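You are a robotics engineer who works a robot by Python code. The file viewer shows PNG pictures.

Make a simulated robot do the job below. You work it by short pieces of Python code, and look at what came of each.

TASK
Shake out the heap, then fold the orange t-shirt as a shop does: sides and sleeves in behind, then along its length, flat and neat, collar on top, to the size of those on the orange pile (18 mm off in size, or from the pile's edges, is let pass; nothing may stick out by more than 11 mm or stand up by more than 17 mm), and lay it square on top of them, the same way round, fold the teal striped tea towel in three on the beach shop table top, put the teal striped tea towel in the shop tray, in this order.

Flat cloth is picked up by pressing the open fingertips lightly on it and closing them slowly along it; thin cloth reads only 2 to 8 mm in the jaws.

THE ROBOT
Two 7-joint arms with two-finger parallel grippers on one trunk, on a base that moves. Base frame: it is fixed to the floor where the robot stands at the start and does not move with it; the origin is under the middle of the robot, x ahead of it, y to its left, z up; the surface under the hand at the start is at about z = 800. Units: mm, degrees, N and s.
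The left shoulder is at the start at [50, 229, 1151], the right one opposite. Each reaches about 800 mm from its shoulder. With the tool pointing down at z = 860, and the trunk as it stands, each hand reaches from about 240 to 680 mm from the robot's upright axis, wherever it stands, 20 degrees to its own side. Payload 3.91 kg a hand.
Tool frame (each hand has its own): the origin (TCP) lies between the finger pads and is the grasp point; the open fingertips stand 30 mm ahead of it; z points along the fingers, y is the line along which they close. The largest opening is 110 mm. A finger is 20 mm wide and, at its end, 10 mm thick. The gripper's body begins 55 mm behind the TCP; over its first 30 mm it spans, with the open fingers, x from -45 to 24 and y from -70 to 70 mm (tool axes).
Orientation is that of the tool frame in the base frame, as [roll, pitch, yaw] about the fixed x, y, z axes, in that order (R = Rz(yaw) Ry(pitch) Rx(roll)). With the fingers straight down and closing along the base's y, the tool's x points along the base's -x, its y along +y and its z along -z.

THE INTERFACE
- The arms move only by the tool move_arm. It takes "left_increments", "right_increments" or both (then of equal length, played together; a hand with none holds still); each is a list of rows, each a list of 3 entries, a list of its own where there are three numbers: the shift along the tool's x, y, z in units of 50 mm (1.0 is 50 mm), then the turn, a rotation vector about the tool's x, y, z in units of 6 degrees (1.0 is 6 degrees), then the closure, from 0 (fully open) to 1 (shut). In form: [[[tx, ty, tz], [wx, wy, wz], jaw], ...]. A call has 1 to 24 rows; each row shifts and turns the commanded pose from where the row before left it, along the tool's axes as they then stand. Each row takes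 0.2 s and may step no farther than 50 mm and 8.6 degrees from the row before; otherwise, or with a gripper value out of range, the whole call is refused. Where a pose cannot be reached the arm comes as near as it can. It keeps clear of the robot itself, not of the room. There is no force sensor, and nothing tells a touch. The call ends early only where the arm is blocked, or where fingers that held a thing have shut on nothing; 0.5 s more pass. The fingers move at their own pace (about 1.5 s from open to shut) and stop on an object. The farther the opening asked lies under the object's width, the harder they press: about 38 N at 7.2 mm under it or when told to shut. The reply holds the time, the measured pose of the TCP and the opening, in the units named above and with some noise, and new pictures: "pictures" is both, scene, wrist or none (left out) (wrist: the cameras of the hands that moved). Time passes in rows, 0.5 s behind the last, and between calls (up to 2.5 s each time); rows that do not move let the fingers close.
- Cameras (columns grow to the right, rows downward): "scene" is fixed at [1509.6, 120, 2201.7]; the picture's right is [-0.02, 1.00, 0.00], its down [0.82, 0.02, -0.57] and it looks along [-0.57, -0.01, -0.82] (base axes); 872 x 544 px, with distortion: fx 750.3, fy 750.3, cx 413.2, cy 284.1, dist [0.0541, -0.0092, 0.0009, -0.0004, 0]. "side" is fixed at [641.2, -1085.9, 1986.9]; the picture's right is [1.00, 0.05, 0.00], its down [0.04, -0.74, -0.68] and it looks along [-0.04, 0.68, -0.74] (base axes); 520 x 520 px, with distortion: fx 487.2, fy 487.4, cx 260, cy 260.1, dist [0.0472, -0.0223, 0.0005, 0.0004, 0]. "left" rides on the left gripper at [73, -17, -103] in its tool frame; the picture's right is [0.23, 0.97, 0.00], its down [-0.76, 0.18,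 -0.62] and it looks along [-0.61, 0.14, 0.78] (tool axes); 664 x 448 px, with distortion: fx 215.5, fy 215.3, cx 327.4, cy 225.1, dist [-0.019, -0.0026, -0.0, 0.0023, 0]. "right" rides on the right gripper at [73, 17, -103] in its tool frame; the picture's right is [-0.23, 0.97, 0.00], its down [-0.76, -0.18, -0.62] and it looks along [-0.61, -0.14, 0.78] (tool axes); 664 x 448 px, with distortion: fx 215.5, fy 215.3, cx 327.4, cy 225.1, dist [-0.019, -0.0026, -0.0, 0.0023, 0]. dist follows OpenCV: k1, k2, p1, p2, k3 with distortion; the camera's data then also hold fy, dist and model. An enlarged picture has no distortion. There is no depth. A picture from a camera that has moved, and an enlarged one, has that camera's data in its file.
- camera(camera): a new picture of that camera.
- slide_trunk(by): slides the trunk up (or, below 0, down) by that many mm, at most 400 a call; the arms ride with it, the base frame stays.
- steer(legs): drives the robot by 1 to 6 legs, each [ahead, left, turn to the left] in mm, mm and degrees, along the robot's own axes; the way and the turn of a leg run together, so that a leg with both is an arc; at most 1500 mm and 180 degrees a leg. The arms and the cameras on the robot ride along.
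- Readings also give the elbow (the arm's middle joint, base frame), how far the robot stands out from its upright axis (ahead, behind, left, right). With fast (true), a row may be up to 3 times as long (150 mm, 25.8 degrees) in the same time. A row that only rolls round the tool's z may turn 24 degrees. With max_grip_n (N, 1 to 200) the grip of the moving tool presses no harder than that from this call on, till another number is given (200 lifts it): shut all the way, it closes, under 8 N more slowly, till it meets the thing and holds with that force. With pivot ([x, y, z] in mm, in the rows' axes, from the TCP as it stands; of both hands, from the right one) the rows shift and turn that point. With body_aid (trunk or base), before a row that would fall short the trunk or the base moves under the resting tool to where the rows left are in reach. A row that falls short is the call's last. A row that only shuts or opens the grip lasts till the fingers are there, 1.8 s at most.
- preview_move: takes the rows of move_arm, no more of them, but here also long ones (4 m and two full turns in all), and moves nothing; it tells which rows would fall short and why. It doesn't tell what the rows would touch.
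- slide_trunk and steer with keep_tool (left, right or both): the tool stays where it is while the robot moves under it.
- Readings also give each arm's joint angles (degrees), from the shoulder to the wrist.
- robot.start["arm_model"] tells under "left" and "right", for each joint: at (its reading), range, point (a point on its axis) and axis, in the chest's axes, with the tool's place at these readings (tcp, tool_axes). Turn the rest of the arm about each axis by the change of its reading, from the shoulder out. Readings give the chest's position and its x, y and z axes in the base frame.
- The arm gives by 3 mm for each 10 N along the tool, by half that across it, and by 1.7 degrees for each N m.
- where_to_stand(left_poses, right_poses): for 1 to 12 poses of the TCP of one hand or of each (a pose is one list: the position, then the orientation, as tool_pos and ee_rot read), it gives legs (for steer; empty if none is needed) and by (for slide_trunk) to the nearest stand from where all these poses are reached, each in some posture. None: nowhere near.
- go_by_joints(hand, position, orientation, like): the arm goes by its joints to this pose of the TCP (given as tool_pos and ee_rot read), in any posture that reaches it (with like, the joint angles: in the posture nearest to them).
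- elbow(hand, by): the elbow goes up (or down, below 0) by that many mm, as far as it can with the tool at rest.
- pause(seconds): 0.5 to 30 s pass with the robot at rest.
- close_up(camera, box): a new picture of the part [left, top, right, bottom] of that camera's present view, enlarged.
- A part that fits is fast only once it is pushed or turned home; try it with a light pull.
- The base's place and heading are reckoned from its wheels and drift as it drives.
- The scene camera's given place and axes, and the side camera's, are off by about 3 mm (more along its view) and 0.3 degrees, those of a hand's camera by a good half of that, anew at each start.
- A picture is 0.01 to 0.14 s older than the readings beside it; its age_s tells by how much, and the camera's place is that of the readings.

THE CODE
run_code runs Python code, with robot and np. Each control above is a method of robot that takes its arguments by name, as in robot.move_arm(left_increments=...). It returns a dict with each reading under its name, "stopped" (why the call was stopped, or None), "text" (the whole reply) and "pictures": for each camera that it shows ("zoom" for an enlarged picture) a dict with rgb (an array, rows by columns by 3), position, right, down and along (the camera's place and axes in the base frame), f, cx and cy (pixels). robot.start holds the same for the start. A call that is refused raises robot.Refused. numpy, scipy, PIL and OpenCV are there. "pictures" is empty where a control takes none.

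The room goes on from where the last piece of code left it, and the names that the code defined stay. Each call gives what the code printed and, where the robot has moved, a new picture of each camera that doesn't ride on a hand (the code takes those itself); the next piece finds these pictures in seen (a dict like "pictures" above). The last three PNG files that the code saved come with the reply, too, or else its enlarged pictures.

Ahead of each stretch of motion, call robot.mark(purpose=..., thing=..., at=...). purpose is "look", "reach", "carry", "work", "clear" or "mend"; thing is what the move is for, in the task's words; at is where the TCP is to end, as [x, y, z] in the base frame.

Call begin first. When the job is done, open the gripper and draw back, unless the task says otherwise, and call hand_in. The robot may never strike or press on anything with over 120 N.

Request:
begin()

```text
The code runs in /workdir/runs/start0.
time_s: 0.0
left_tool_pos: [325.0, 262.3, 1072.9]
left_ee_rot: [180.0, 0.2, -179.7]
left_width: 110.2
left_joint angles: [-21.2, 121.9, 35.7, 129.2, 119.6, -79.4, 52.4]
left_elbow: [128.3, 486.0, 1308.1]
right_tool_pos: [412.3, -64.1, 1093.0]
right_ee_rot: [-179.9, 0.0, 179.8]
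right_width: 110.2
right_joint angles: [102.2, 25.6, -80.6, 100.9, -76.2, 102.2, -102.1]
right_elbow: [331.0, -344.8, 1216.2]
trunk travel left (down, up): [-371.0, 132.0]
robot x, y, heading: [0.3, -0.5, 0.2]
stands out: [460.0, 300.0, 560.0, 400.0]
chest position: [-0.1, -0.1, 1151.5]
chest axes: [[1.0, 0.0, 0.0], [0.0, 1.0, 0.0], [0.0, 0.0, 1.0]]
at 0 s; pictures: scene, side
```

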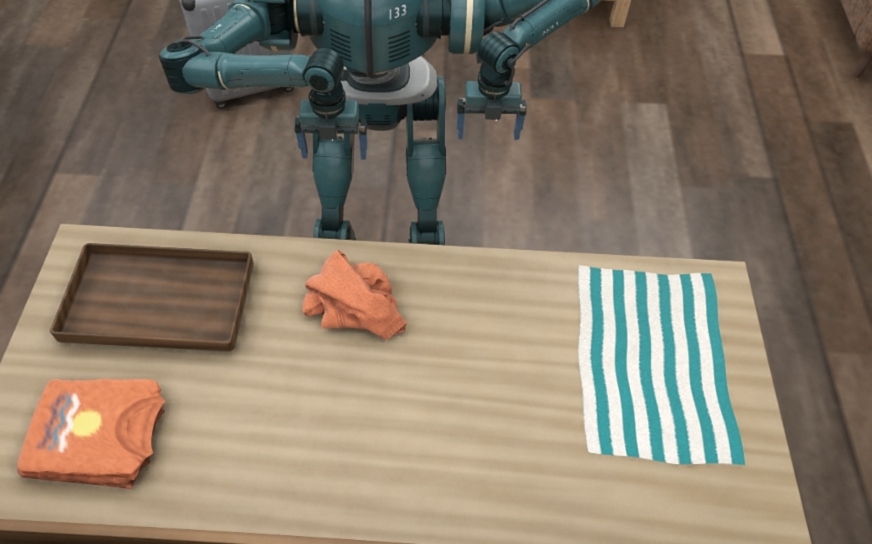

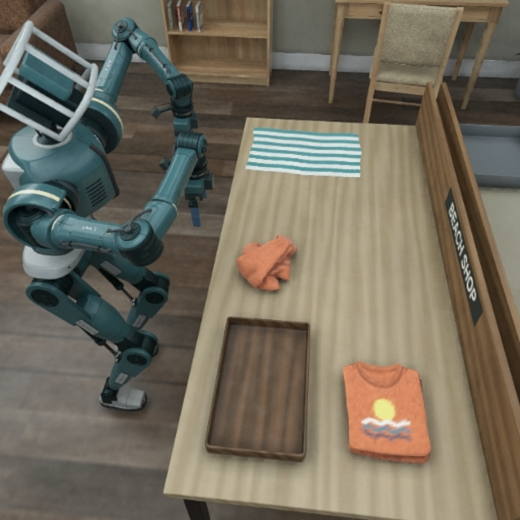

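```python
import numpy as np, cv2, json
from PIL import Image
print(robot.start.keys())
for k,v in robot.start['pictures'].items():
    print(k,{a:b for a,b in v.items() if a!='rgb'})
print(robot.start['arm_model'])
def save(p,name):
    Image.fromarray(p['rgb']).save(name)
z1=robot.close_up(camera='scene',box=[0,350,210,510])['pictures']['zoom']
z2=robot.close_up(camera='scene',box=[270,230,440,360])['pictures']['zoom']
z3=robot.close_up(camera='side',box=[320,345,450,475])['pictures']['zoom']
for z in (z1,z2,z3): print({a:b for a,b in z.items() if a!='rgb'}, z['rgb'].shape)
save(z1,'a.png');save(z2,'b.png');save(z3,'c.png')
```

```text
dict_keys(['stopped', 'text', 'time_s', 'left_tool_pos', 'left_ee_rot', 'left_width', 'left_joint angles', 'left_elbow', 'right_tool_pos', 'right_ee_rot', 'right_width', 'right_joint angles', 'right_elbow', 'trunk travel left (down, up)', 'robot x, y, heading', 'stands out', 'chest position', 'chest axes', 'pictures', 'arm_model'])
scene {'position': array([1509.6,  120. , 2201.7]), 'right': array([-0.0186,  0.9998,  0.    ]), 'down': array([ 0.822 ,  0.0153, -0.5693]), 'along': array([-0.5692, -0.0106, -0.8221]), 'f': 750.3, 'cx': 413.2, 'cy': 284.1, 'fy': 750.3, 'dist': array([ 0.0541, -0.0092,  0.0009, -0.0004,  0.    ]), 'model': 'radial', 'age_s': 0.101}
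right {'position': array([ 339.6,  -46.5, 1195.6]), 'right': array([ 0.2306,  0.973 , -0.0011]), 'down': array([ 0.7607, -0.1796,  0.6238]), 'along': array([ 0.6068, -0.1447, -0.7816]), 'f': 215.5, 'cx': 327.4, 'cy': 225.1, 'fy': 215.3, 'dist': array([-0.019 , -0.0026, -0.    ,  0.0023,  0.    ]), 'model': 'radial', 'age_s': 0.021}
left {'position': array([ 250.4,  245.5, 1175.8]), 'right': array([-2.327e-01,  9.725e-01, -4.000e-04]), 'down': array([0.7584, 0.1818, 0.6259]), 'along': array([ 0.6087,  0.1452, -0.7799]), 'f': 215.5, 'cx': 327.4, 'cy': 225.1, 'fy': 215.3, 'dist': array([-0.019 , -0.0026, -0.    ,  0.0023,  0.    ]), 'model': 'radial', 'age_s': 0.036}
side {'position': array([  641.2, -1085.9,  1986.9]), 'right': array([0.9986, 0.0521, 0.    ]), 'down': array([ 0.0384, -0.7357, -0.6762]), 'along': array([-0.0353,  0.6753, -0.7367]), 'f': 487.2, 'cx': 260.0, 'cy': 260.1, 'fy': 487.4, 'dist': array([ 0.0472, -0.0223,  0.0005,  0.0004,  0.    ]), 'model': 'radial', 'age_s': 0.076}
{'left': {'at': [-21.24, 121.93, 35.74, 129.2, 119.63, -79.39, 52.41], 'range': [[-66.0, 170.0], [-23.0, 147.0], [-147.0, 147.0], [2.0, 144.0], [-164.0, 164.0], [-115.0, 115.0], [-172.0, 172.0]], 'point': [[50.0, 164.6, 0.0], [50.0, 229.0, 0.0], [67.8, 307.9, 45.8], [128.1, 485.9, 156.2], [200.9, 420.7, 148.5], [324.2, 262.4, 111.5], [324.4, 262.4, 56.5]], 'axis': [[0.0, -1.0, 0.0], [0.9321, 0.0, -0.3623], [-0.1916, -0.8487, -0.4929], [0.2948, 0.4292, -0.8537], [-0.6044, 0.7758, 0.1813], [-0.7891, -0.6142, -0.0023], [-0.0036, 0.0008, 1.0]], 'slides': [False, False, False, False, False, False, False], 'tcp': [324.9, 262.3, -78.5], 'tool_axes': [[-1.0, -0.0052, -0.0036], [-0.0052, 1.0, -0.0008], [0.0036, -0.0008, -1.0]]}, 'right': {'at': [102.21, 25.62, -80.63, 100.88, -76.19, 102.18, -102.15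], 'range': [[-66.0, 170.0], [-23.0, 147.0], [-147.0, 147.0], [2.0, 144.0], [-164.0, 164.0], [-115.0, 115.0], [-172.0, 172.0]], 'point': [[50.0, -164.6, 0.0], [50.0, -229.0, 0.0], [132.0, -269.2, 17.7], [330.8, -345.2, 64.1], [369.7, -258.7, 88.9], [412.4, -63.8, 131.5], [412.4, -63.9, 76.5]], 'axis': [[0.0, -1.0, 0.0], [0.2116, 0.0, -0.9774], [0.8813, -0.4324, 0.1908], [-0.2776, -0.1469, 0.9494], [0.2093, 0.9553, 0.209], [-0.9768, 0.2142, -0.001], [0.0006, -0.0022, -1.0]], 'slides': [False, False, False, False, False, False, False], 'tcp': [412.5, -64.2, -58.5], 'tool_axes': [[-1.0, 0.0039, -0.0006], [0.0039, 1.0, -0.0022], [0.0006, -0.0022, -1.0]]}}
{'position': array([1509.6,  120. , 2201.7]), 'right': array([-0.0186,  0.9998,  0.    ]), 'down': array([ 0.822 ,  0.0153, -0.5693]), 'along': array([-0.5692, -0.0106, -0.8221]), 'f': 2571.0, 'cx': 1477.4, 'cy': -221.6, 'age_s': 0.101} (545, 872, 3)
{'position': array([1509.6,  120. , 2201.7]), 'right': array([-0.0186,  0.9998,  0.    ]), 'down': array([ 0.822 ,  0.0153, -0.5693]), 'along': array([-0.5692, -0.0106, -0.8221]), 'f': 3146.1, 'cx': 679.1, 'cy': 226.9, 'age_s': 0.101} (545, 872, 3)
{'position': array([  641.2, -1085.9,  1986.9]), 'right': array([0.9986, 0.0521, 0.    ]), 'down': array([ 0.0384, -0.7357, -0.6762]), 'along': array([-0.0353,  0.6753, -0.7367]), 'f': 1964.2, 'cx': -239.7, 'cy': -338.5, 'age_s': 0.076} (520, 520, 3)
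at 0 s; pictures: a.png, b.png, c.png
```

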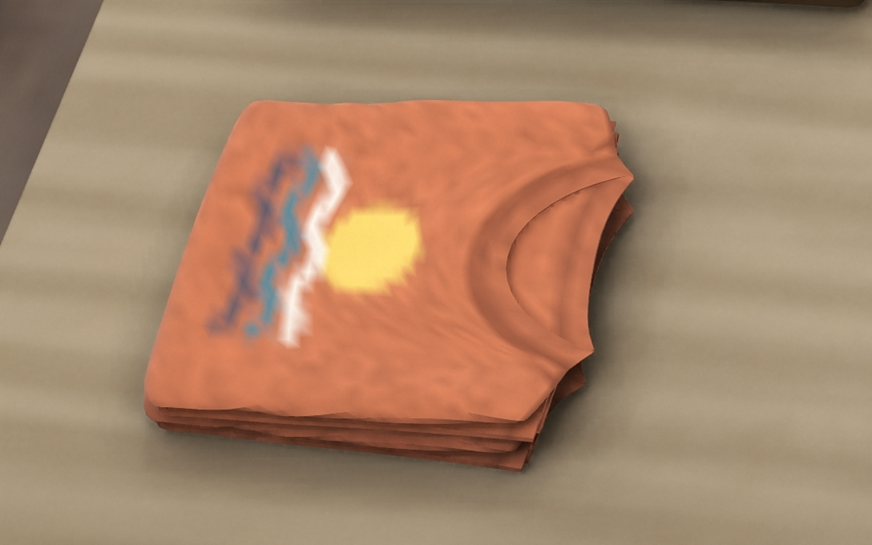

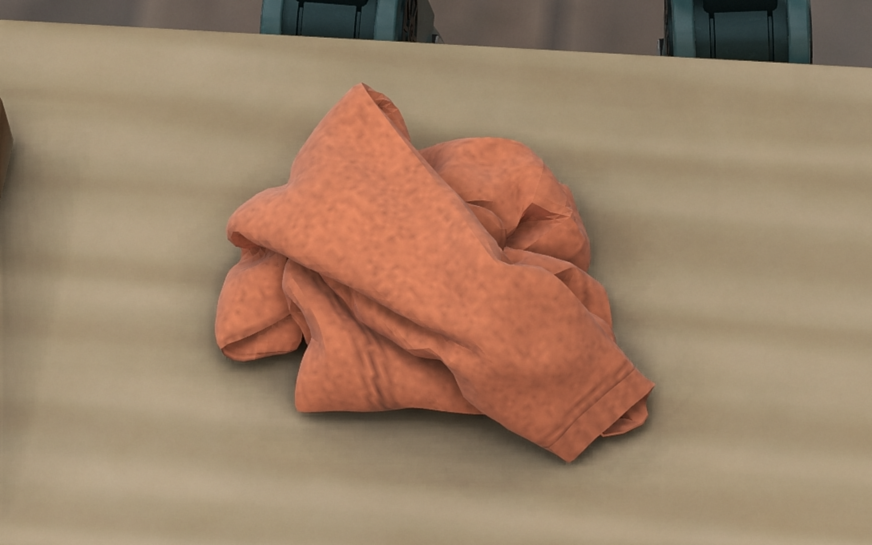

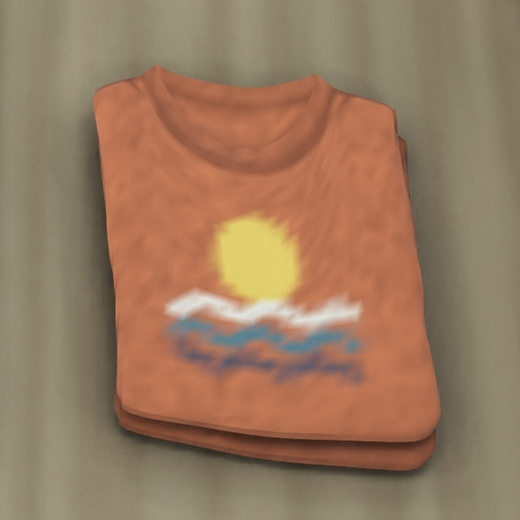

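```python
from scipy.spatial.transform import Rotation as Rot
from PIL import ImageDraw
def K(p): return np.array([[p['f'],0,p['cx']],[0,p.get('fy',p['f']),p['cy']],[0,0,1.]])
def D(p): return np.array(p.get('dist',np.zeros(5)),float)
def Rc(p): return np.array([p['right'],p['down'],p['along']],float)
def ray(p,uv):
    n=cv2.undistortPoints(np.array(uv,float).reshape(-1,1,2),K(p),D(p)).reshape(-1,2)
    d=np.c_[n,np.ones(len(n))]@Rc(p)
    return d/np.linalg.norm(d,axis=1)[:,None]
def onz(p,uv,z=800):
    d=ray(p,uv); o=np.array(p['position'],float)
    return (o+d*((z-o[2])/d[:,2])[:,None]).squeeze()
def proj(p,P):
    P=np.array(P,float).reshape(-1,3)
    c=(P-np.array(p['position']))@Rc(p).T
    x=c[:,0]/c[:,2];y=c[:,1]/c[:,2];k1,k2,p1,p2,k3=D(p)
    r2=x*x+y*y;f=1+k1*r2+k2*r2*r2+k3*r2**3
    xd=x*f+2*p1*x*y+p2*(r2+2*x*x);yd=y*f+p1*(r2+2*y*y)+2*p2*x*y
    return np.c_[xd*p['f']+p['cx'],yd*p.get('fy',p['f'])+p['cy']]
def tri(*pairs):
    A=np.zeros((3,3));b=np.zeros(3);L=[]
    for p,uv in pairs:
        d=ray(p,uv)[0];o=np.array(p['position'],float);M=np.eye(3)-np.outer(d,d);A+=M;b+=M@o;L.append((M,o))
    X=np.linalg.solve(A,b)
    return X.round(1),[round(float(np.linalg.norm(M@(X-o))),1) for M,o in L]
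def ortho(p,x0,x1,y0,y1,z=800,s=1.0,grid=50,name=None):
    # picture: right = +y, down = +x (as the scene camera)
    ys=np.arange(y0,y1,1/s);xs=np.arange(x0,x1,1/s)
    Y,X=np.meshgrid(ys,xs)
    uv=proj(p,np.c_[X.ravel(),Y.ravel(),np.full(X.size,z)]).astype(np.float32)
    im=cv2.remap(p['rgb'],uv[:,0].reshape(X.shape),uv[:,1].reshape(X.shape),cv2.INTER_CUBIC)
    raw=im.copy()
    if grid:
        ov=im.copy()
        for x in range(int(np.ceil(x0/grid))*grid,int(x1),grid):
            cv2.line(ov,(0,int((x-x0)*s)),(im.shape[1],int((x-x0)*s)),(0,0,255),1)
        for y in range(int(np.ceil(y0/grid))*grid,int(y1),grid):
            cv2.line(ov,(int((y-y0)*s),0),(int((y-y0)*s),im.shape[0]),(0,0,255),1)
        im=cv2.addWeighted(im,.75,ov,.25,0)
        for x in range(int(np.ceil(x0/grid))*grid,int(x1),grid):
            cv2.putText(im,str(x),(2,int((x-x0)*s)-2),0,.38,(0,0,0),1,cv2.LINE_AA)
        for y in range(int(np.ceil(y0/grid))*grid,int(y1),grid):
            cv2.putText(im,str(y),(int((y-y0)*s)+2,10),0,.38,(0,0,0),1,cv2.LINE_AA)
    if name: Image.fromarray(im).save(name)
    return raw
S=robot.start['pictures']['scene'];Sd=robot.start['pictures']['side']
print('table corners',tri((S,(60,225)),(Sd,(164,492))),tri((S,(745,262)),(Sd,(246,117))))
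print('towel',tri((S,(579,266)),(Sd,(246,168))),tri((S,(713,274)),(Sd,(254,128))),tri((S,(745,464)),(Sd,(360,134))),tri((S,(587,452)),(Sd,(360,177))))
print('pile',tri((z1,(633,177)),(z3,(158,66))),tri((z1,(594,351)),(z3,(317,75))),tri((z1,(527,420)),(z3,(392,106))),tri((z1,(603,106)),(z3,(97,90))),tri((z1,(252,102)),(z3,(124,405))),tri((z1,(146,402)),(z3,(436,432))))
print('tray',tri((S,(85,244)),(Sd,(207,449))),tri((S,(253,253)),(Sd,(227,318))),tri((S,(235,345)),(Sd,(309,322))),tri((S,(51,333)),(Sd,(305,457))))
ortho(S,300,1150,-800,900,s=0.8,grid=100,name='a.png')
ortho(Sd,300,1150,-800,900,s=0.8,grid=100,name='b.png')
z4=robot.close_up(camera='side',box=[220,215,315,310])['pictures']['zoom'];save(z4,'c.png')
```

```text
table corners (array([ 402.7, -729.8,  818.2]), [4.3, 4.3]) (array([475.6, 854.2, 813.3]), [2.5, 2.5])
towel (array([501.5, 475.3, 820.7]), [4.5, 4.5]) (array([514.1, 773.6, 812.8]), [5.9, 5.9]) (array([965.1, 733.8, 823.5]), [7.5, 7.5]) (array([943.8, 443. , 818.1]), [4.2, 4.2])
pile (array([ 864.9, -384.8,  843.9]), [5.7, 5.7]) (array([ 970.1, -385.4,  842.1]), [5.4, 5.4]) (array([1013.3, -410.8,  849.8]), [5.5, 5.5]) (array([ 822.5, -409.2,  850.5]), [5.3, 5.3]) (array([ 824.2, -616.8,  850.5]), [6.2, 6.2]) (array([1005.2, -622.9,  847.2]), [4.6, 4.6])
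tray (array([ 487.8, -640.2,  852.2]), [8.6, 8.6]) (array([ 498.3, -263.3,  844.5]), [6.6, 6.6]) (array([ 734.7, -266.6,  844.2]), [4.6, 4.6]) (array([ 716.8, -647.8,  851.1]), [6.3, 6.3])
at 0 s; pictures: a.png, b.png, c.png
```

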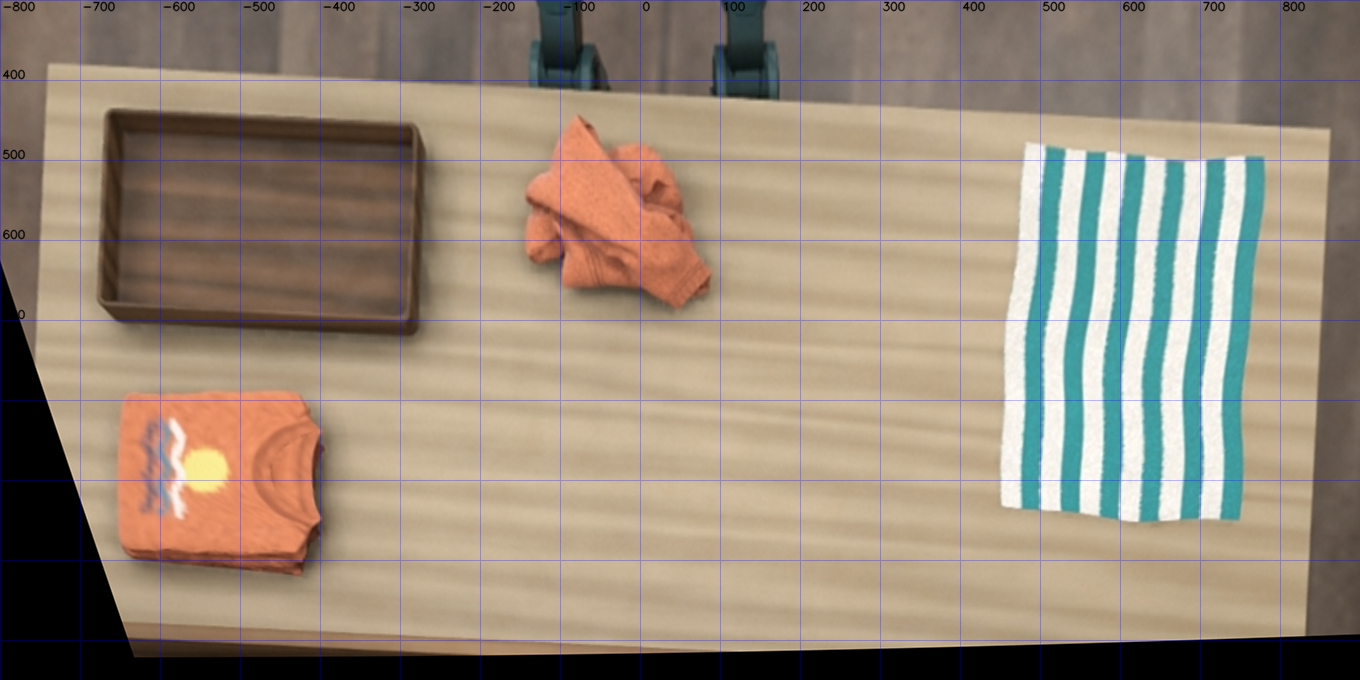

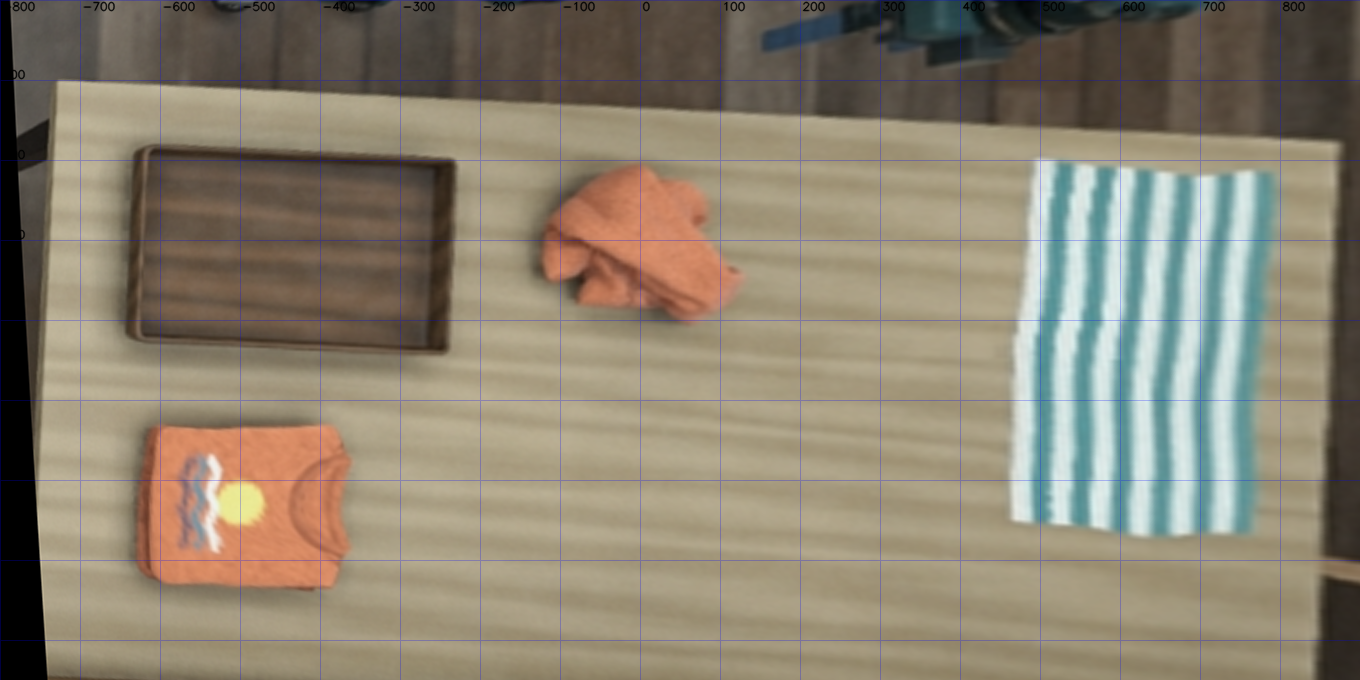

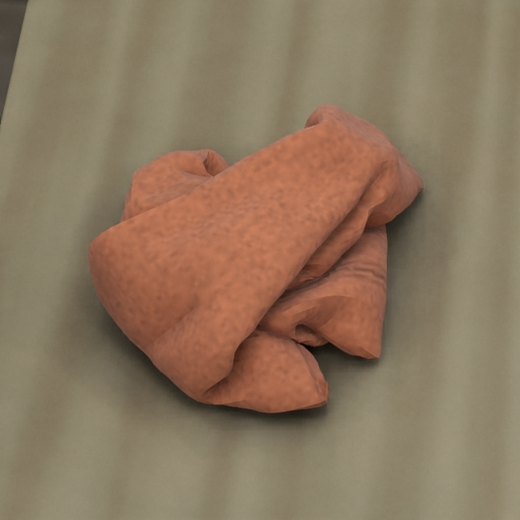

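```python
L0=robot.camera(camera='left')['pictures']['left'];R0=robot.camera(camera='right')['pictures']['right']
Image.fromarray(np.vstack([cv2.resize(L0['rgb'],None,fx=1.5,fy=1.5,interpolation=cv2.INTER_CUBIC),cv2.resize(R0['rgb'],None,fx=1.5,fy=1.5,interpolation=cv2.INTER_CUBIC)])).save('a.png')
zg=robot.close_up(camera='scene',box=[280,40,540,190])['pictures']['zoom']
zs=robot.close_up(camera='side',box=[140,110,270,240])['pictures']['zoom']
def Rm(rpy): return Rot.from_euler('xyz',rpy,degrees=True).as_matrix()
def mark(p,pts,name,sc=1):
    im=cv2.resize(p['rgb'],None,fx=sc,fy=sc,interpolation=cv2.INTER_CUBIC) if sc!=1 else p['rgb'].copy()
    for u,v in proj(p,pts):
        cv2.circle(im,(int(round((u+.5)*sc-.5)),int(round((v+.5)*sc-.5))),2,(255,0,0),-1)
    Image.fromarray(im).save(name)
pts=[]
for h in('left','right'):
    P=np.array(robot.start[h+'_tool_pos']);R=Rm(robot.start[h+'_ee_rot'])
    for sy in(-1,1):
        for sx in (-1,1):
            for yy in (55,65):
                pts.append(P+R@np.array([sx*10,sy*yy,30]))
mark(zg,pts,'b.png',1.5);mark(zs,pts,'c.png',2)
```

```text
at 0 s; pictures: a.png, b.png, c.png
```

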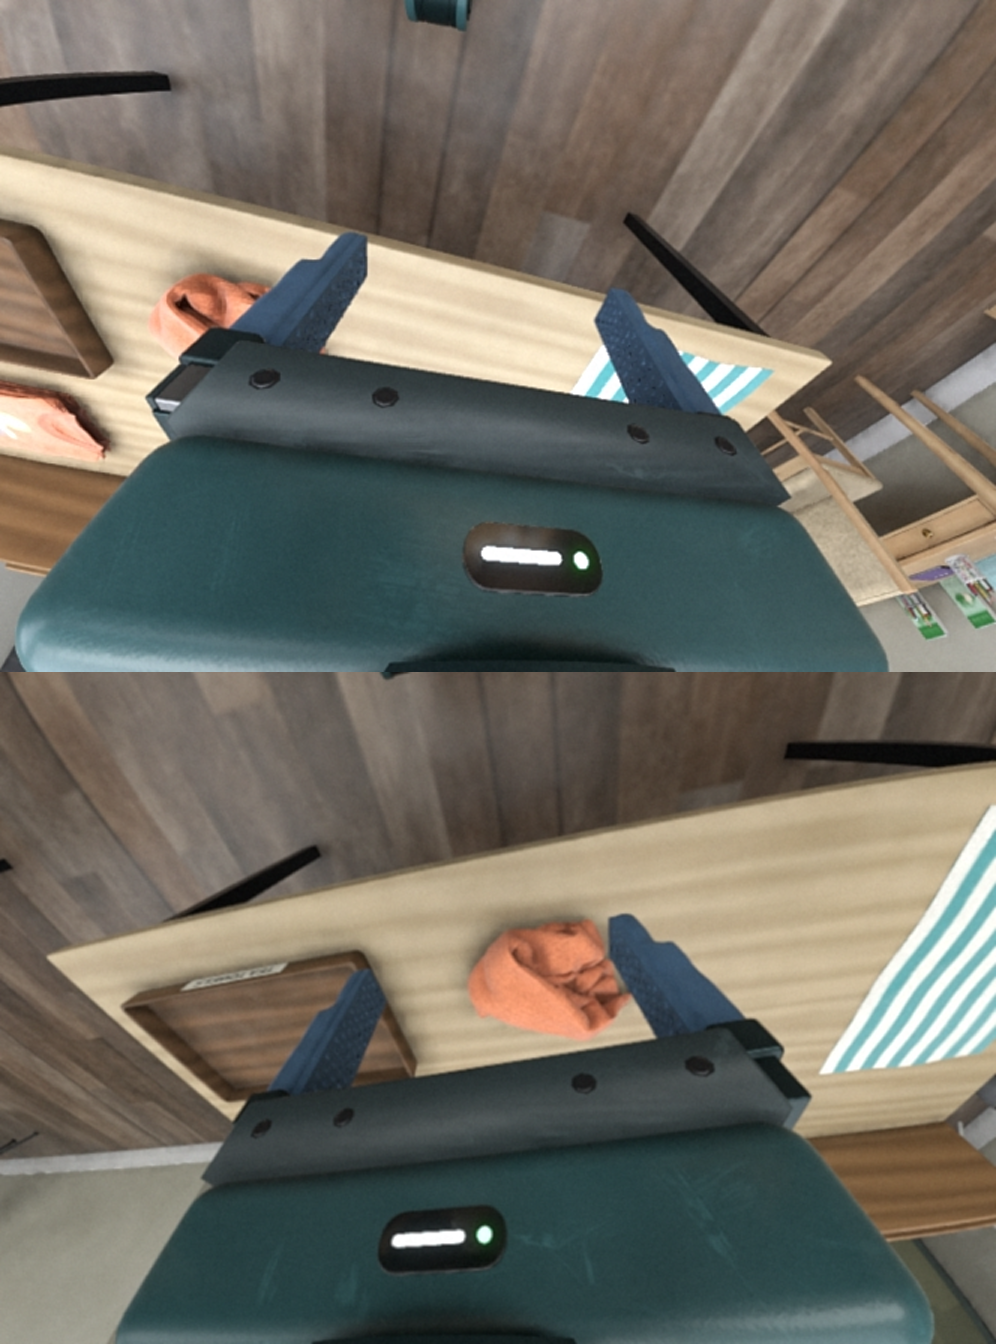

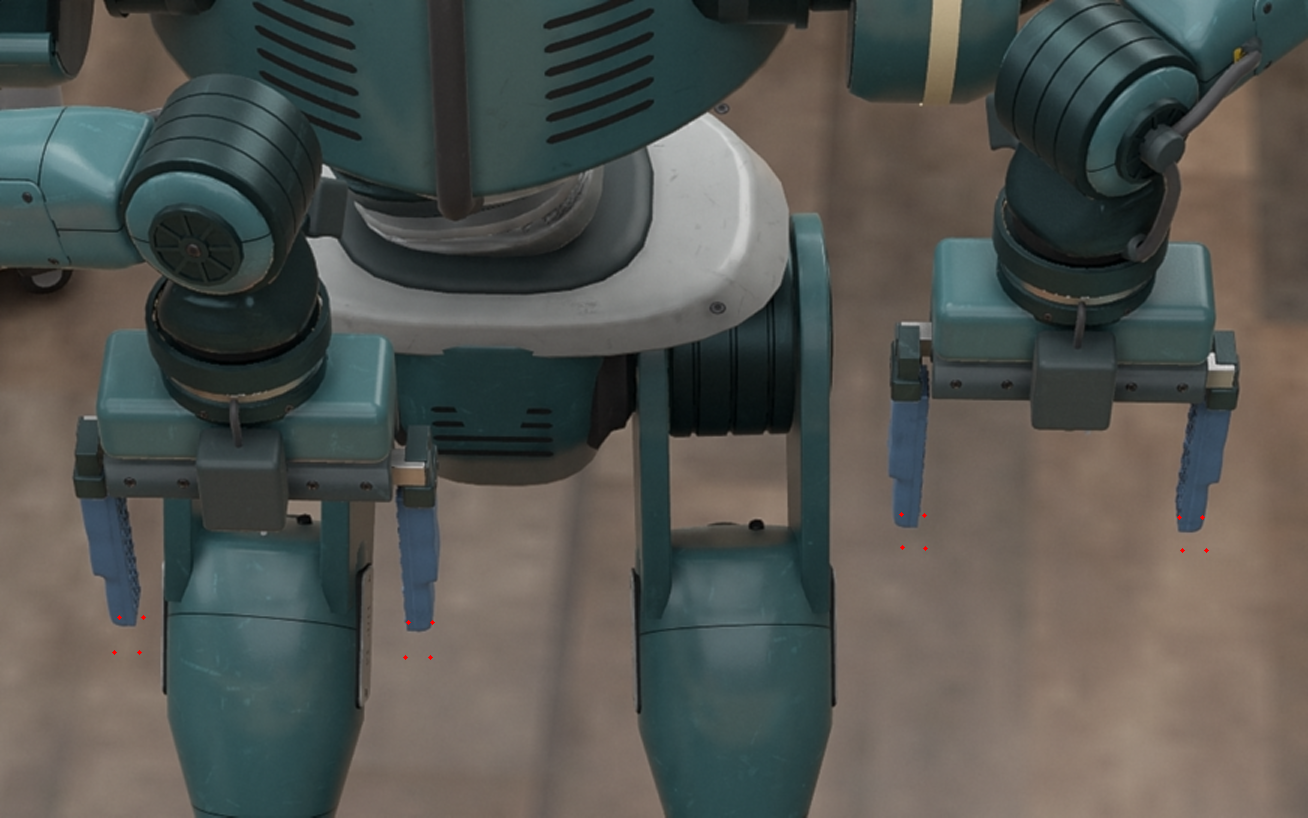

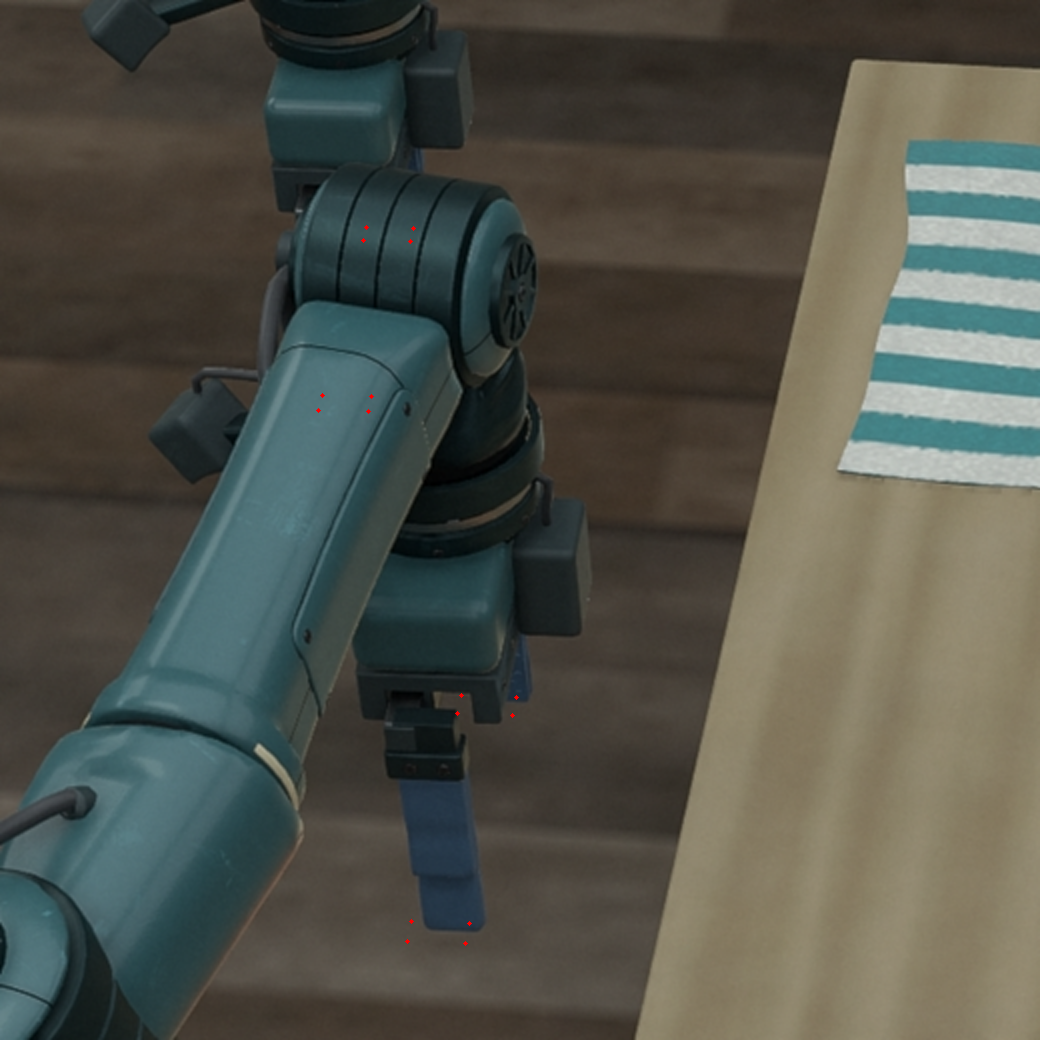

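```python
def zoomat(cam,uv,half):
    W,H={'scene':(872,544),'side':(520,520),'left':(664,448),'right':(664,448)}[cam]
    u,v=uv;hh=half*H/W
    l=int(max(0,min(W-2*half,u-half)));t=int(max(0,min(H-2*hh,v-hh)))
    return robot.close_up(camera=cam,box=[l,t,int(l+2*half),int(t+2*hh)])['pictures']['zoom']
def tile(p,uv,r=50,sc=3,lab=''):
    u,v=int(round(uv[0])),int(round(uv[1]))
    big=cv2.copyMakeBorder(p['rgb'],r,r,r,r,cv2.BORDER_CONSTANT)
    im=cv2.resize(big[v:v+2*r,u:u+2*r],None,fx=sc,fy=sc,interpolation=cv2.INTER_CUBIC)
    c=(int((uv[0]-u+r+.5)*sc),int((uv[1]-v+r+.5)*sc))
    cv2.drawMarker(im,c,(255,0,0),cv2.MARKER_CROSS,9,1)
    cv2.putText(im,lab,(2,12),0,.45,(255,255,0),1,cv2.LINE_AA)
    return im
# obs: name -> {cam:(u,v)} in the plain pictures
obs={'tabR':{'scene':(60,225),'side':(164,492),'right':(31,190)},
 'tabL':{'scene':(745,262),'side':(246,117),'left':(554,240)},
 'tw1':{'scene':(579,266),'side':(246,168),'right':(663,89)},
 'tw2':{'scene':(713,274),'side':(254,128),'left':(515,246)},
 'tw3':{'scene':(745,464),'side':(360,134)},
 'tw4':{'scene':(587,452),'side':(360,177),'right':(546,268)}}
cams0={'scene':S,'side':Sd,'left':L0,'right':R0}
rows=[];Z={}
for n,o in obs.items():
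    r=[]
    for c,uv in o.items():
        z=zoomat(c,uv,{'scene':75,'side':45,'left':57,'right':57}[c]);Z[n,c]=z
        d=ray(cams0[c],uv)[0];w=proj(z,np.array(cams0[c]['position'])+d*1000)[0]
        Z[n,c,'uv']=w
        r.append(tile(z,w,40,3,f'{n} {c} {w.round(0)}'))
    while len(r)<3:r.append(np.zeros_like(r[0]))
    rows.append(np.hstack(r))
Image.fromarray(np.hstack([np.vstack(rows[:3]),np.vstack(rows[3:])])).save('a.png')
```

```text
at 0 s; pictures: a.png
```

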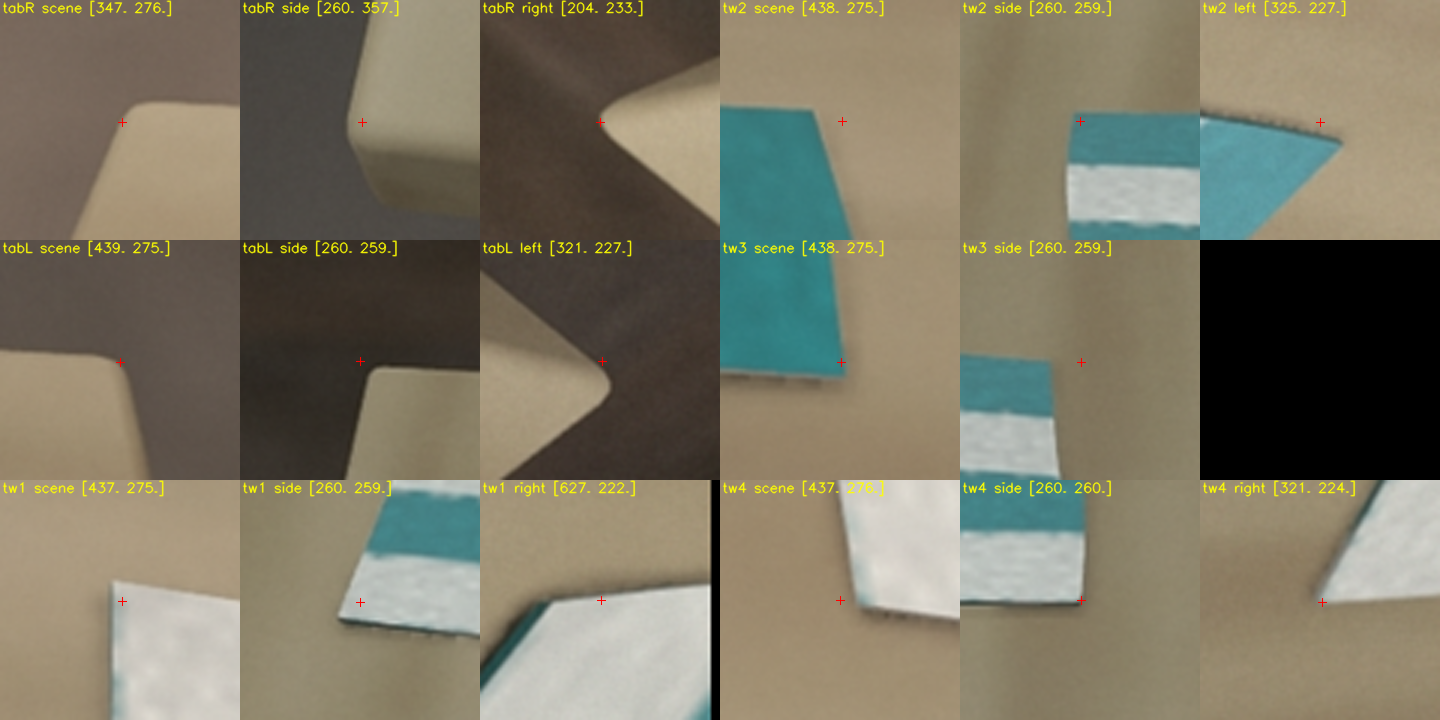

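```python
from scipy.optimize import least_squares
off={('tabR','scene'):(8,-21),('tabR','side'):(-17,19),('tabR','right'):(-6,-2),
('tabL','scene'):(4,-6),('tabL','side'):(9,5),('tabL','left'):(15,25),
('tw1','scene'):(-9,-20),('tw1','side'):(-21,15),('tw1','right'):(-50,2),
('tw2','scene'):(-30,-10),('tw2','side'):(-7,-8),('tw2','left'):(22,22),
('tw3','scene'):(4,13),('tw3','side'):(-31,1),
('tw4','scene'):(20,6),('tw4','side'):(0,2),('tw4','right'):(-5,1)}
OBS=[] # (name,cam,pic,uv,sigma_px)
for (n,c),o in off.items(): OBS.append((n,c,Z[n,c],Z[n,c,'uv']+np.array(o)/3,2.0))
for n,a,b in [('p1',(633,177),(158,66)),('p2',(594,351),(317,75)),('p3',(527,420),(392,106))]:
    OBS.append((n,'scene',z1,np.array(a,float),3));OBS.append((n,'side',z3,np.array(b,float),3))
def tp(st,h,v): return np.array(st[h+'_tool_pos'])+Rm(st[h+'_ee_rot'])@np.array(v,float)
FIX=[] # (group,cam,pic,uv,P)
st=robot.start
for h,v,uv in [('right',(-10,-60,30),(124,626)),('right',(-10,60,30),(419,631)),('left',(-10,-60,30),(906,527)),('left',(-10,60,30),(1190,532))]:
    FIX.append((h+'0','scene',zg,(np.array(uv)+.5)/1.5-.5,tp(st,h,v)))
FIX.append(('right0','side',zs,(np.array((455,930))+.5)/2-.5,tp(st,'right',(0,-65,30))))
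def corr(p,c6):
    q=dict(p);R=Rot.from_rotvec(np.radians(c6[3:])).as_matrix()
    q['position']=np.array(p['position'])+c6[:3]
    for k in('right','down','along'):q[k]=R@np.array(p[k])
    return q
def solve():
    names=sorted({o[0] for o in OBS});groups=sorted({f[0] for f in FIX});cn=['scene','side','left','right']
    P0=[tri(*[(o[2],o[3]) for o in OBS if o[0]==n])[0] for n in names]
    x0=np.r_[np.zeros(24),800,np.zeros(3*len(groups)),np.ravel(P0)]
    def un(x):
        C={c:x[6*i:6*i+6] for i,c in enumerate(cn)};G={g:x[25+3*i:28+3*i] for i,g in enumerate(groups)}
        k=25+3*len(groups);P={n:x[k+3*i:k+3*i+3] for i,n in enumerate(names)}
        return C,x[24],G,P
    def res(x):
        C,zt,G,P=un(x);r=[]
        for c in('scene','side'):r+=list(C[c][:3]/3.5)+list(C[c][3:]/.25)
        for c in('left','right'):r+=list((C[c][:3]-G[c+'0'])/1.7)+list(C[c][3:]/.3)
        for g in groups:r+=list(G[g]/2.5)
        for n,c,p,uv,s in OBS:r+=list((proj(corr(p,C[c]),P[n])[0]-uv)/s)
        for g,c,p,uv,X in FIX:r+=list((proj(corr(p,C[c]),X+G[g])[0]-uv)/2)
        for n in names:
            if n.startswith('tab'):r.append((P[n][2]-zt)/1.)
            if n.startswith('tw'):r.append((P[n][2]-zt-2.5)/1.)
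        return np.array(r)
    s=least_squares(res,x0);C,zt,G,P=un(s.x)
    cov=np.linalg.inv(s.jac.T@s.jac)
    print('cost',s.cost,'zt',zt,'+-',cov[24,24]**.5)
    for k,v in {**C,**G,**P}.items():print(k,v.round(2))
    return C,zt,P
CAL,ZT,PP=solve()
```

```text
cost 5.267320074324138 zt 799.1083925276307 +- 2.6649290761471183
scene [ 1.37 -0.22 -0.96  0.21 -0.26  0.13]
side [-1.94 -0.02 -1.48 -0.06  0.08  0.18]
left [ 1.25 -1.5   0.23 -0.   -0.06 -0.15]
right [-2.43  1.97  1.94  0.18  0.08  0.01]
left0 [ 0.88 -1.25  0.2 ]
right0 [-0.59  1.37  1.04]
p1 [ 865.29 -381.84  830.21]
p2 [ 971.36 -382.13  828.68]
p3 [1014.98 -407.48  836.51]
tabL [469.16 865.22 798.82]
tabR [ 396.6  -731.71  799.31]
tw1 [489.71 483.35 801.99]
tw2 [505.99 780.7  801.51]
tw3 [957.54 751.94 801.59]
tw4 [941.64 454.43 801.42]
at 0 s; pictures: none, as the robot has not moved
```

```python
def fix(p,c): return corr(p,CAL[c]) if c in('scene','side') else p
def cam(c): return fix(robot.camera(camera=c)['pictures'][c],c)
def zoomP(c,x0,x1,y0,y1,z0=800,z1=None):
    base={'scene':S,'side':Sd}[c];W,H={'scene':(872,544),'side':(520,520)}[c]
    uv=proj(fix(base,c),[[x,y,z] for x in(x0,x1) for y in(y0,y1) for z in(z0,z1 or z0)])
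    l,t=np.maximum(uv.min(0)-2,0);r,b=np.minimum(uv.max(0)+2,[W,H])
    return fix(robot.close_up(camera=c,box=[int(l),int(t),int(r),int(b)])['pictures']['zoom'],c)
pa=zoomP('scene',780,1050,-660,-350,800,840);pb=zoomP('side',780,1050,-660,-350,800,840)
ortho(pa,780,1050,-660,-350,z=835,s=2.4,grid=20,name='a.png');ortho(pb,780,1050,-660,-350,z=835,s=2.4,grid=20,name='b.png')
Image.fromarray(np.hstack([np.array(Image.open('a.png')),np.array(Image.open('b.png'))])).save('a.png')
PILE_A,PILE_B=pa,pb
hr=robot.close_up(camera='right',box=[295,150,445,255])['pictures']['zoom']
hl=robot.close_up(camera='left',box=[85,165,205,250])['pictures']['zoom']
save(hr,'b.png');save(hl,'c.png')
Sc=fix(S,'scene');Sdc=fix(Sd,'side')
print('tray',tri((Sc,(85,244)),(Sdc,(207,449))),tri((Sc,(253,253)),(Sdc,(227,318))),tri((Sc,(235,345)),(Sdc,(309,322))),tri((Sc,(51,333)),(Sdc,(305,457))))
z2c=fix(z2,'scene');z4c=fix(z4,'side')
print('heap',tri((z2c,(362,84)),(z4c,(91,245))),tri((z2c,(570,462)),(z4c,(423,186))),tri((z2c,(654,385)),(z4c,(325,106))),tri((z2c,(297,410)),(z4c,(378,358))),tri((z2c,(222,352)),(z4c,(327,402))))
print('back',onz(Sdc,(416,124)),onz(Sdc,(482,519)), onz(Sc,(200,527)))
```

```text
tray (array([ 485.7, -639.9,  836.3]), [3.0, 3.0]) (array([ 495.3, -260.8,  830.3]), [1.0, 1.0]) (array([ 733.6, -263.4,  830.6]), [0.8, 0.8]) (array([ 716.9, -646.8,  835.8]), [1.1, 1.1])
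heap (array([508. , -64.7, 866.2]), [0.0, 0.0]) (array([700.1,  52.1, 803.6]), [0.3, 0.3]) (array([646.7,  99.1, 812.8]), [11.6, 11.6]) (array([674.4, -90. , 806.9]), [0.2, 0.2]) (array([ 645.6, -130.9,  815.3]), [0.1, 0.1])
back [1215.64468454  843.63389511  800.        ] [1105.60330342 -743.13647707  800.        ] [1099.90460156 -275.07046388  800.        ]
at 0 s; pictures: a.png, b.png, c.png
```

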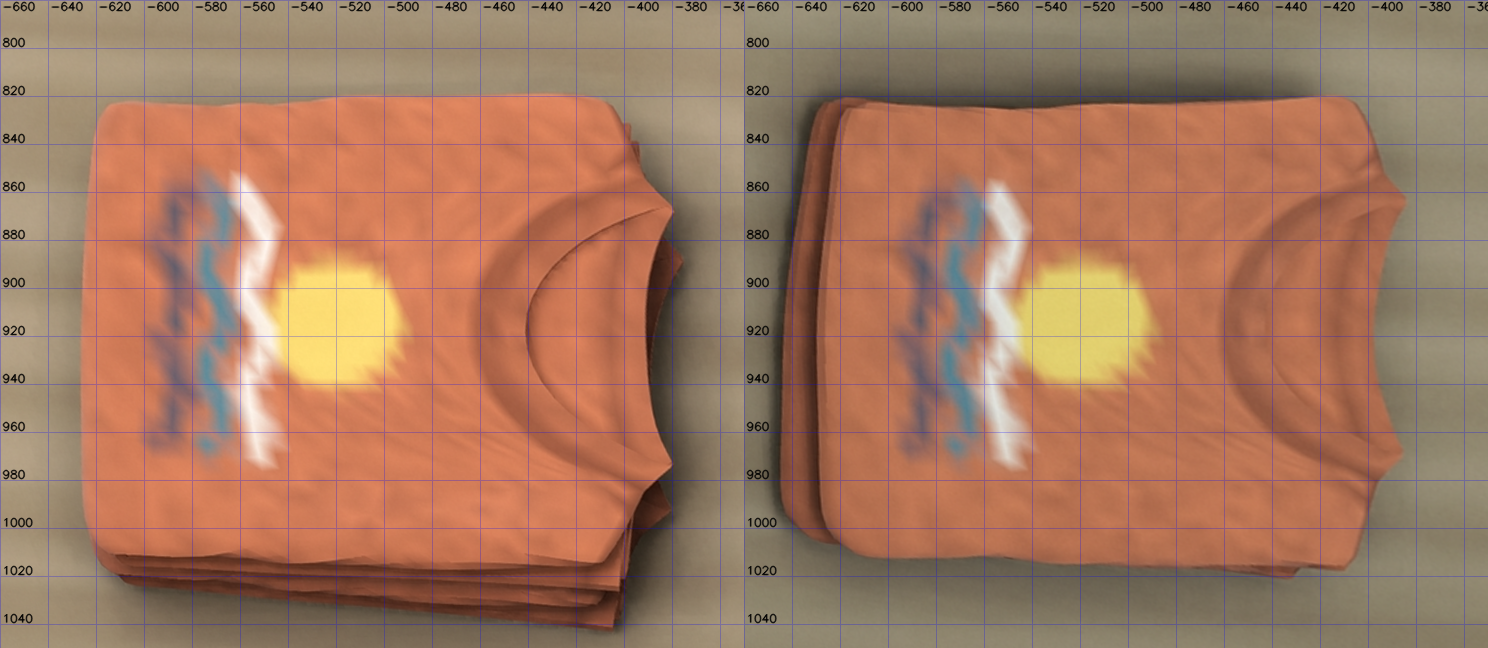

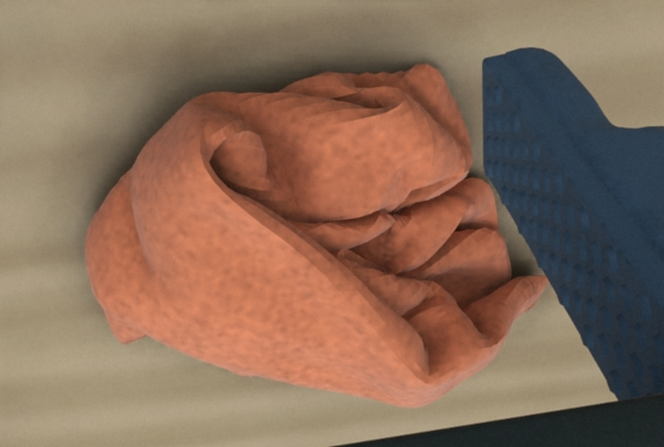

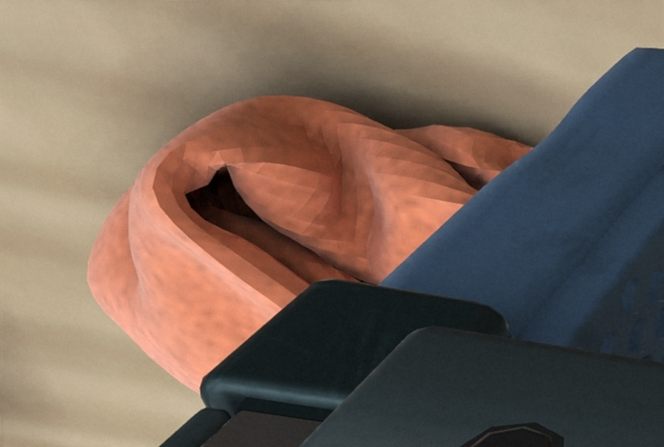

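```python
zb=fix(robot.close_up(camera='side',box=[0,160,260,420])['pictures']['zoom'],'side')
pts=[[x,-110,z] for x in range(-100,401,100) for z in range(0,1201,100)]
im=cv2.resize(zb['rgb'],None,fx=2,fy=2,interpolation=cv2.INTER_CUBIC)
for P,(u,v) in zip(pts,proj(zb,pts)):
    cv2.circle(im,(int(2*u),int(2*v)),2,(255,0,0),-1);cv2.putText(im,f'{P[0]//100},{P[2]//100}',(int(2*u)+3,int(2*v)),0,.35,(255,255,0),1,cv2.LINE_AA)
Image.fromarray(im).save('a.png')
print('kneeR',tri((Sc,(333,228)),(Sdc,(146,345))),'kneeL',tri((Sc,(426,232)),(Sdc,(160,292))))
print('backboard top',[onz(Sdc,(428,85),z) for z in(900,950,1000,1050)],[onz(Sdc,(519,400),z) for z in(900,950,1000,1050)])
zq=fix(robot.close_up(camera='scene',box=[360,280,430,350])['pictures']['zoom'],'scene');save(zq,'b.png')
zr=fix(robot.close_up(camera='side',box=[255,225,310,280])['pictures']['zoom'],'side');save(zr,'c.png')
print(robot.preview_move(left_increments=[[[-6.8,-4,4.8],[0,0,0],0]])['text'])
```

```text
kneeR (array([ 164.2, -141.3,  492.3]), [14.7, 14.7]) kneeL (array([155.5, 126.8, 465.6]), [18.2, 18.2])
backboard top [array([1267.90087813,  998.38072495,  900.        ]), array([1238.94280603,  902.36764075,  950.        ]), array([1209.98473392,  806.35455655, 1000.        ]), array([1181.02666181,  710.34147235, 1050.        ])] [array([1218.43598177, -507.31470404,  900.        ]), array([1191.75650633, -533.9680435 ,  950.        ]), array([1165.07703089, -560.62138295, 1000.        ]), array([1138.39755546, -587.27472241, 1050.        ])]
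left hand would fall short: row 1 (row 1: joint 1, 2 at its end (1 is at the shoulder); short by 244.0 mm and 0.0 degrees; no clear posture reaches the last pose from here; it does with the base 100.0 mm ahead and 0.0 to the left; it does with the tool turned by [0.0, -30.0, 0.0] degrees about the base axes; with body_aid the robot looks for a place from which the rows are in reach)
at 0 s; pictures: scene, side, a.png, b.png, c.png
```

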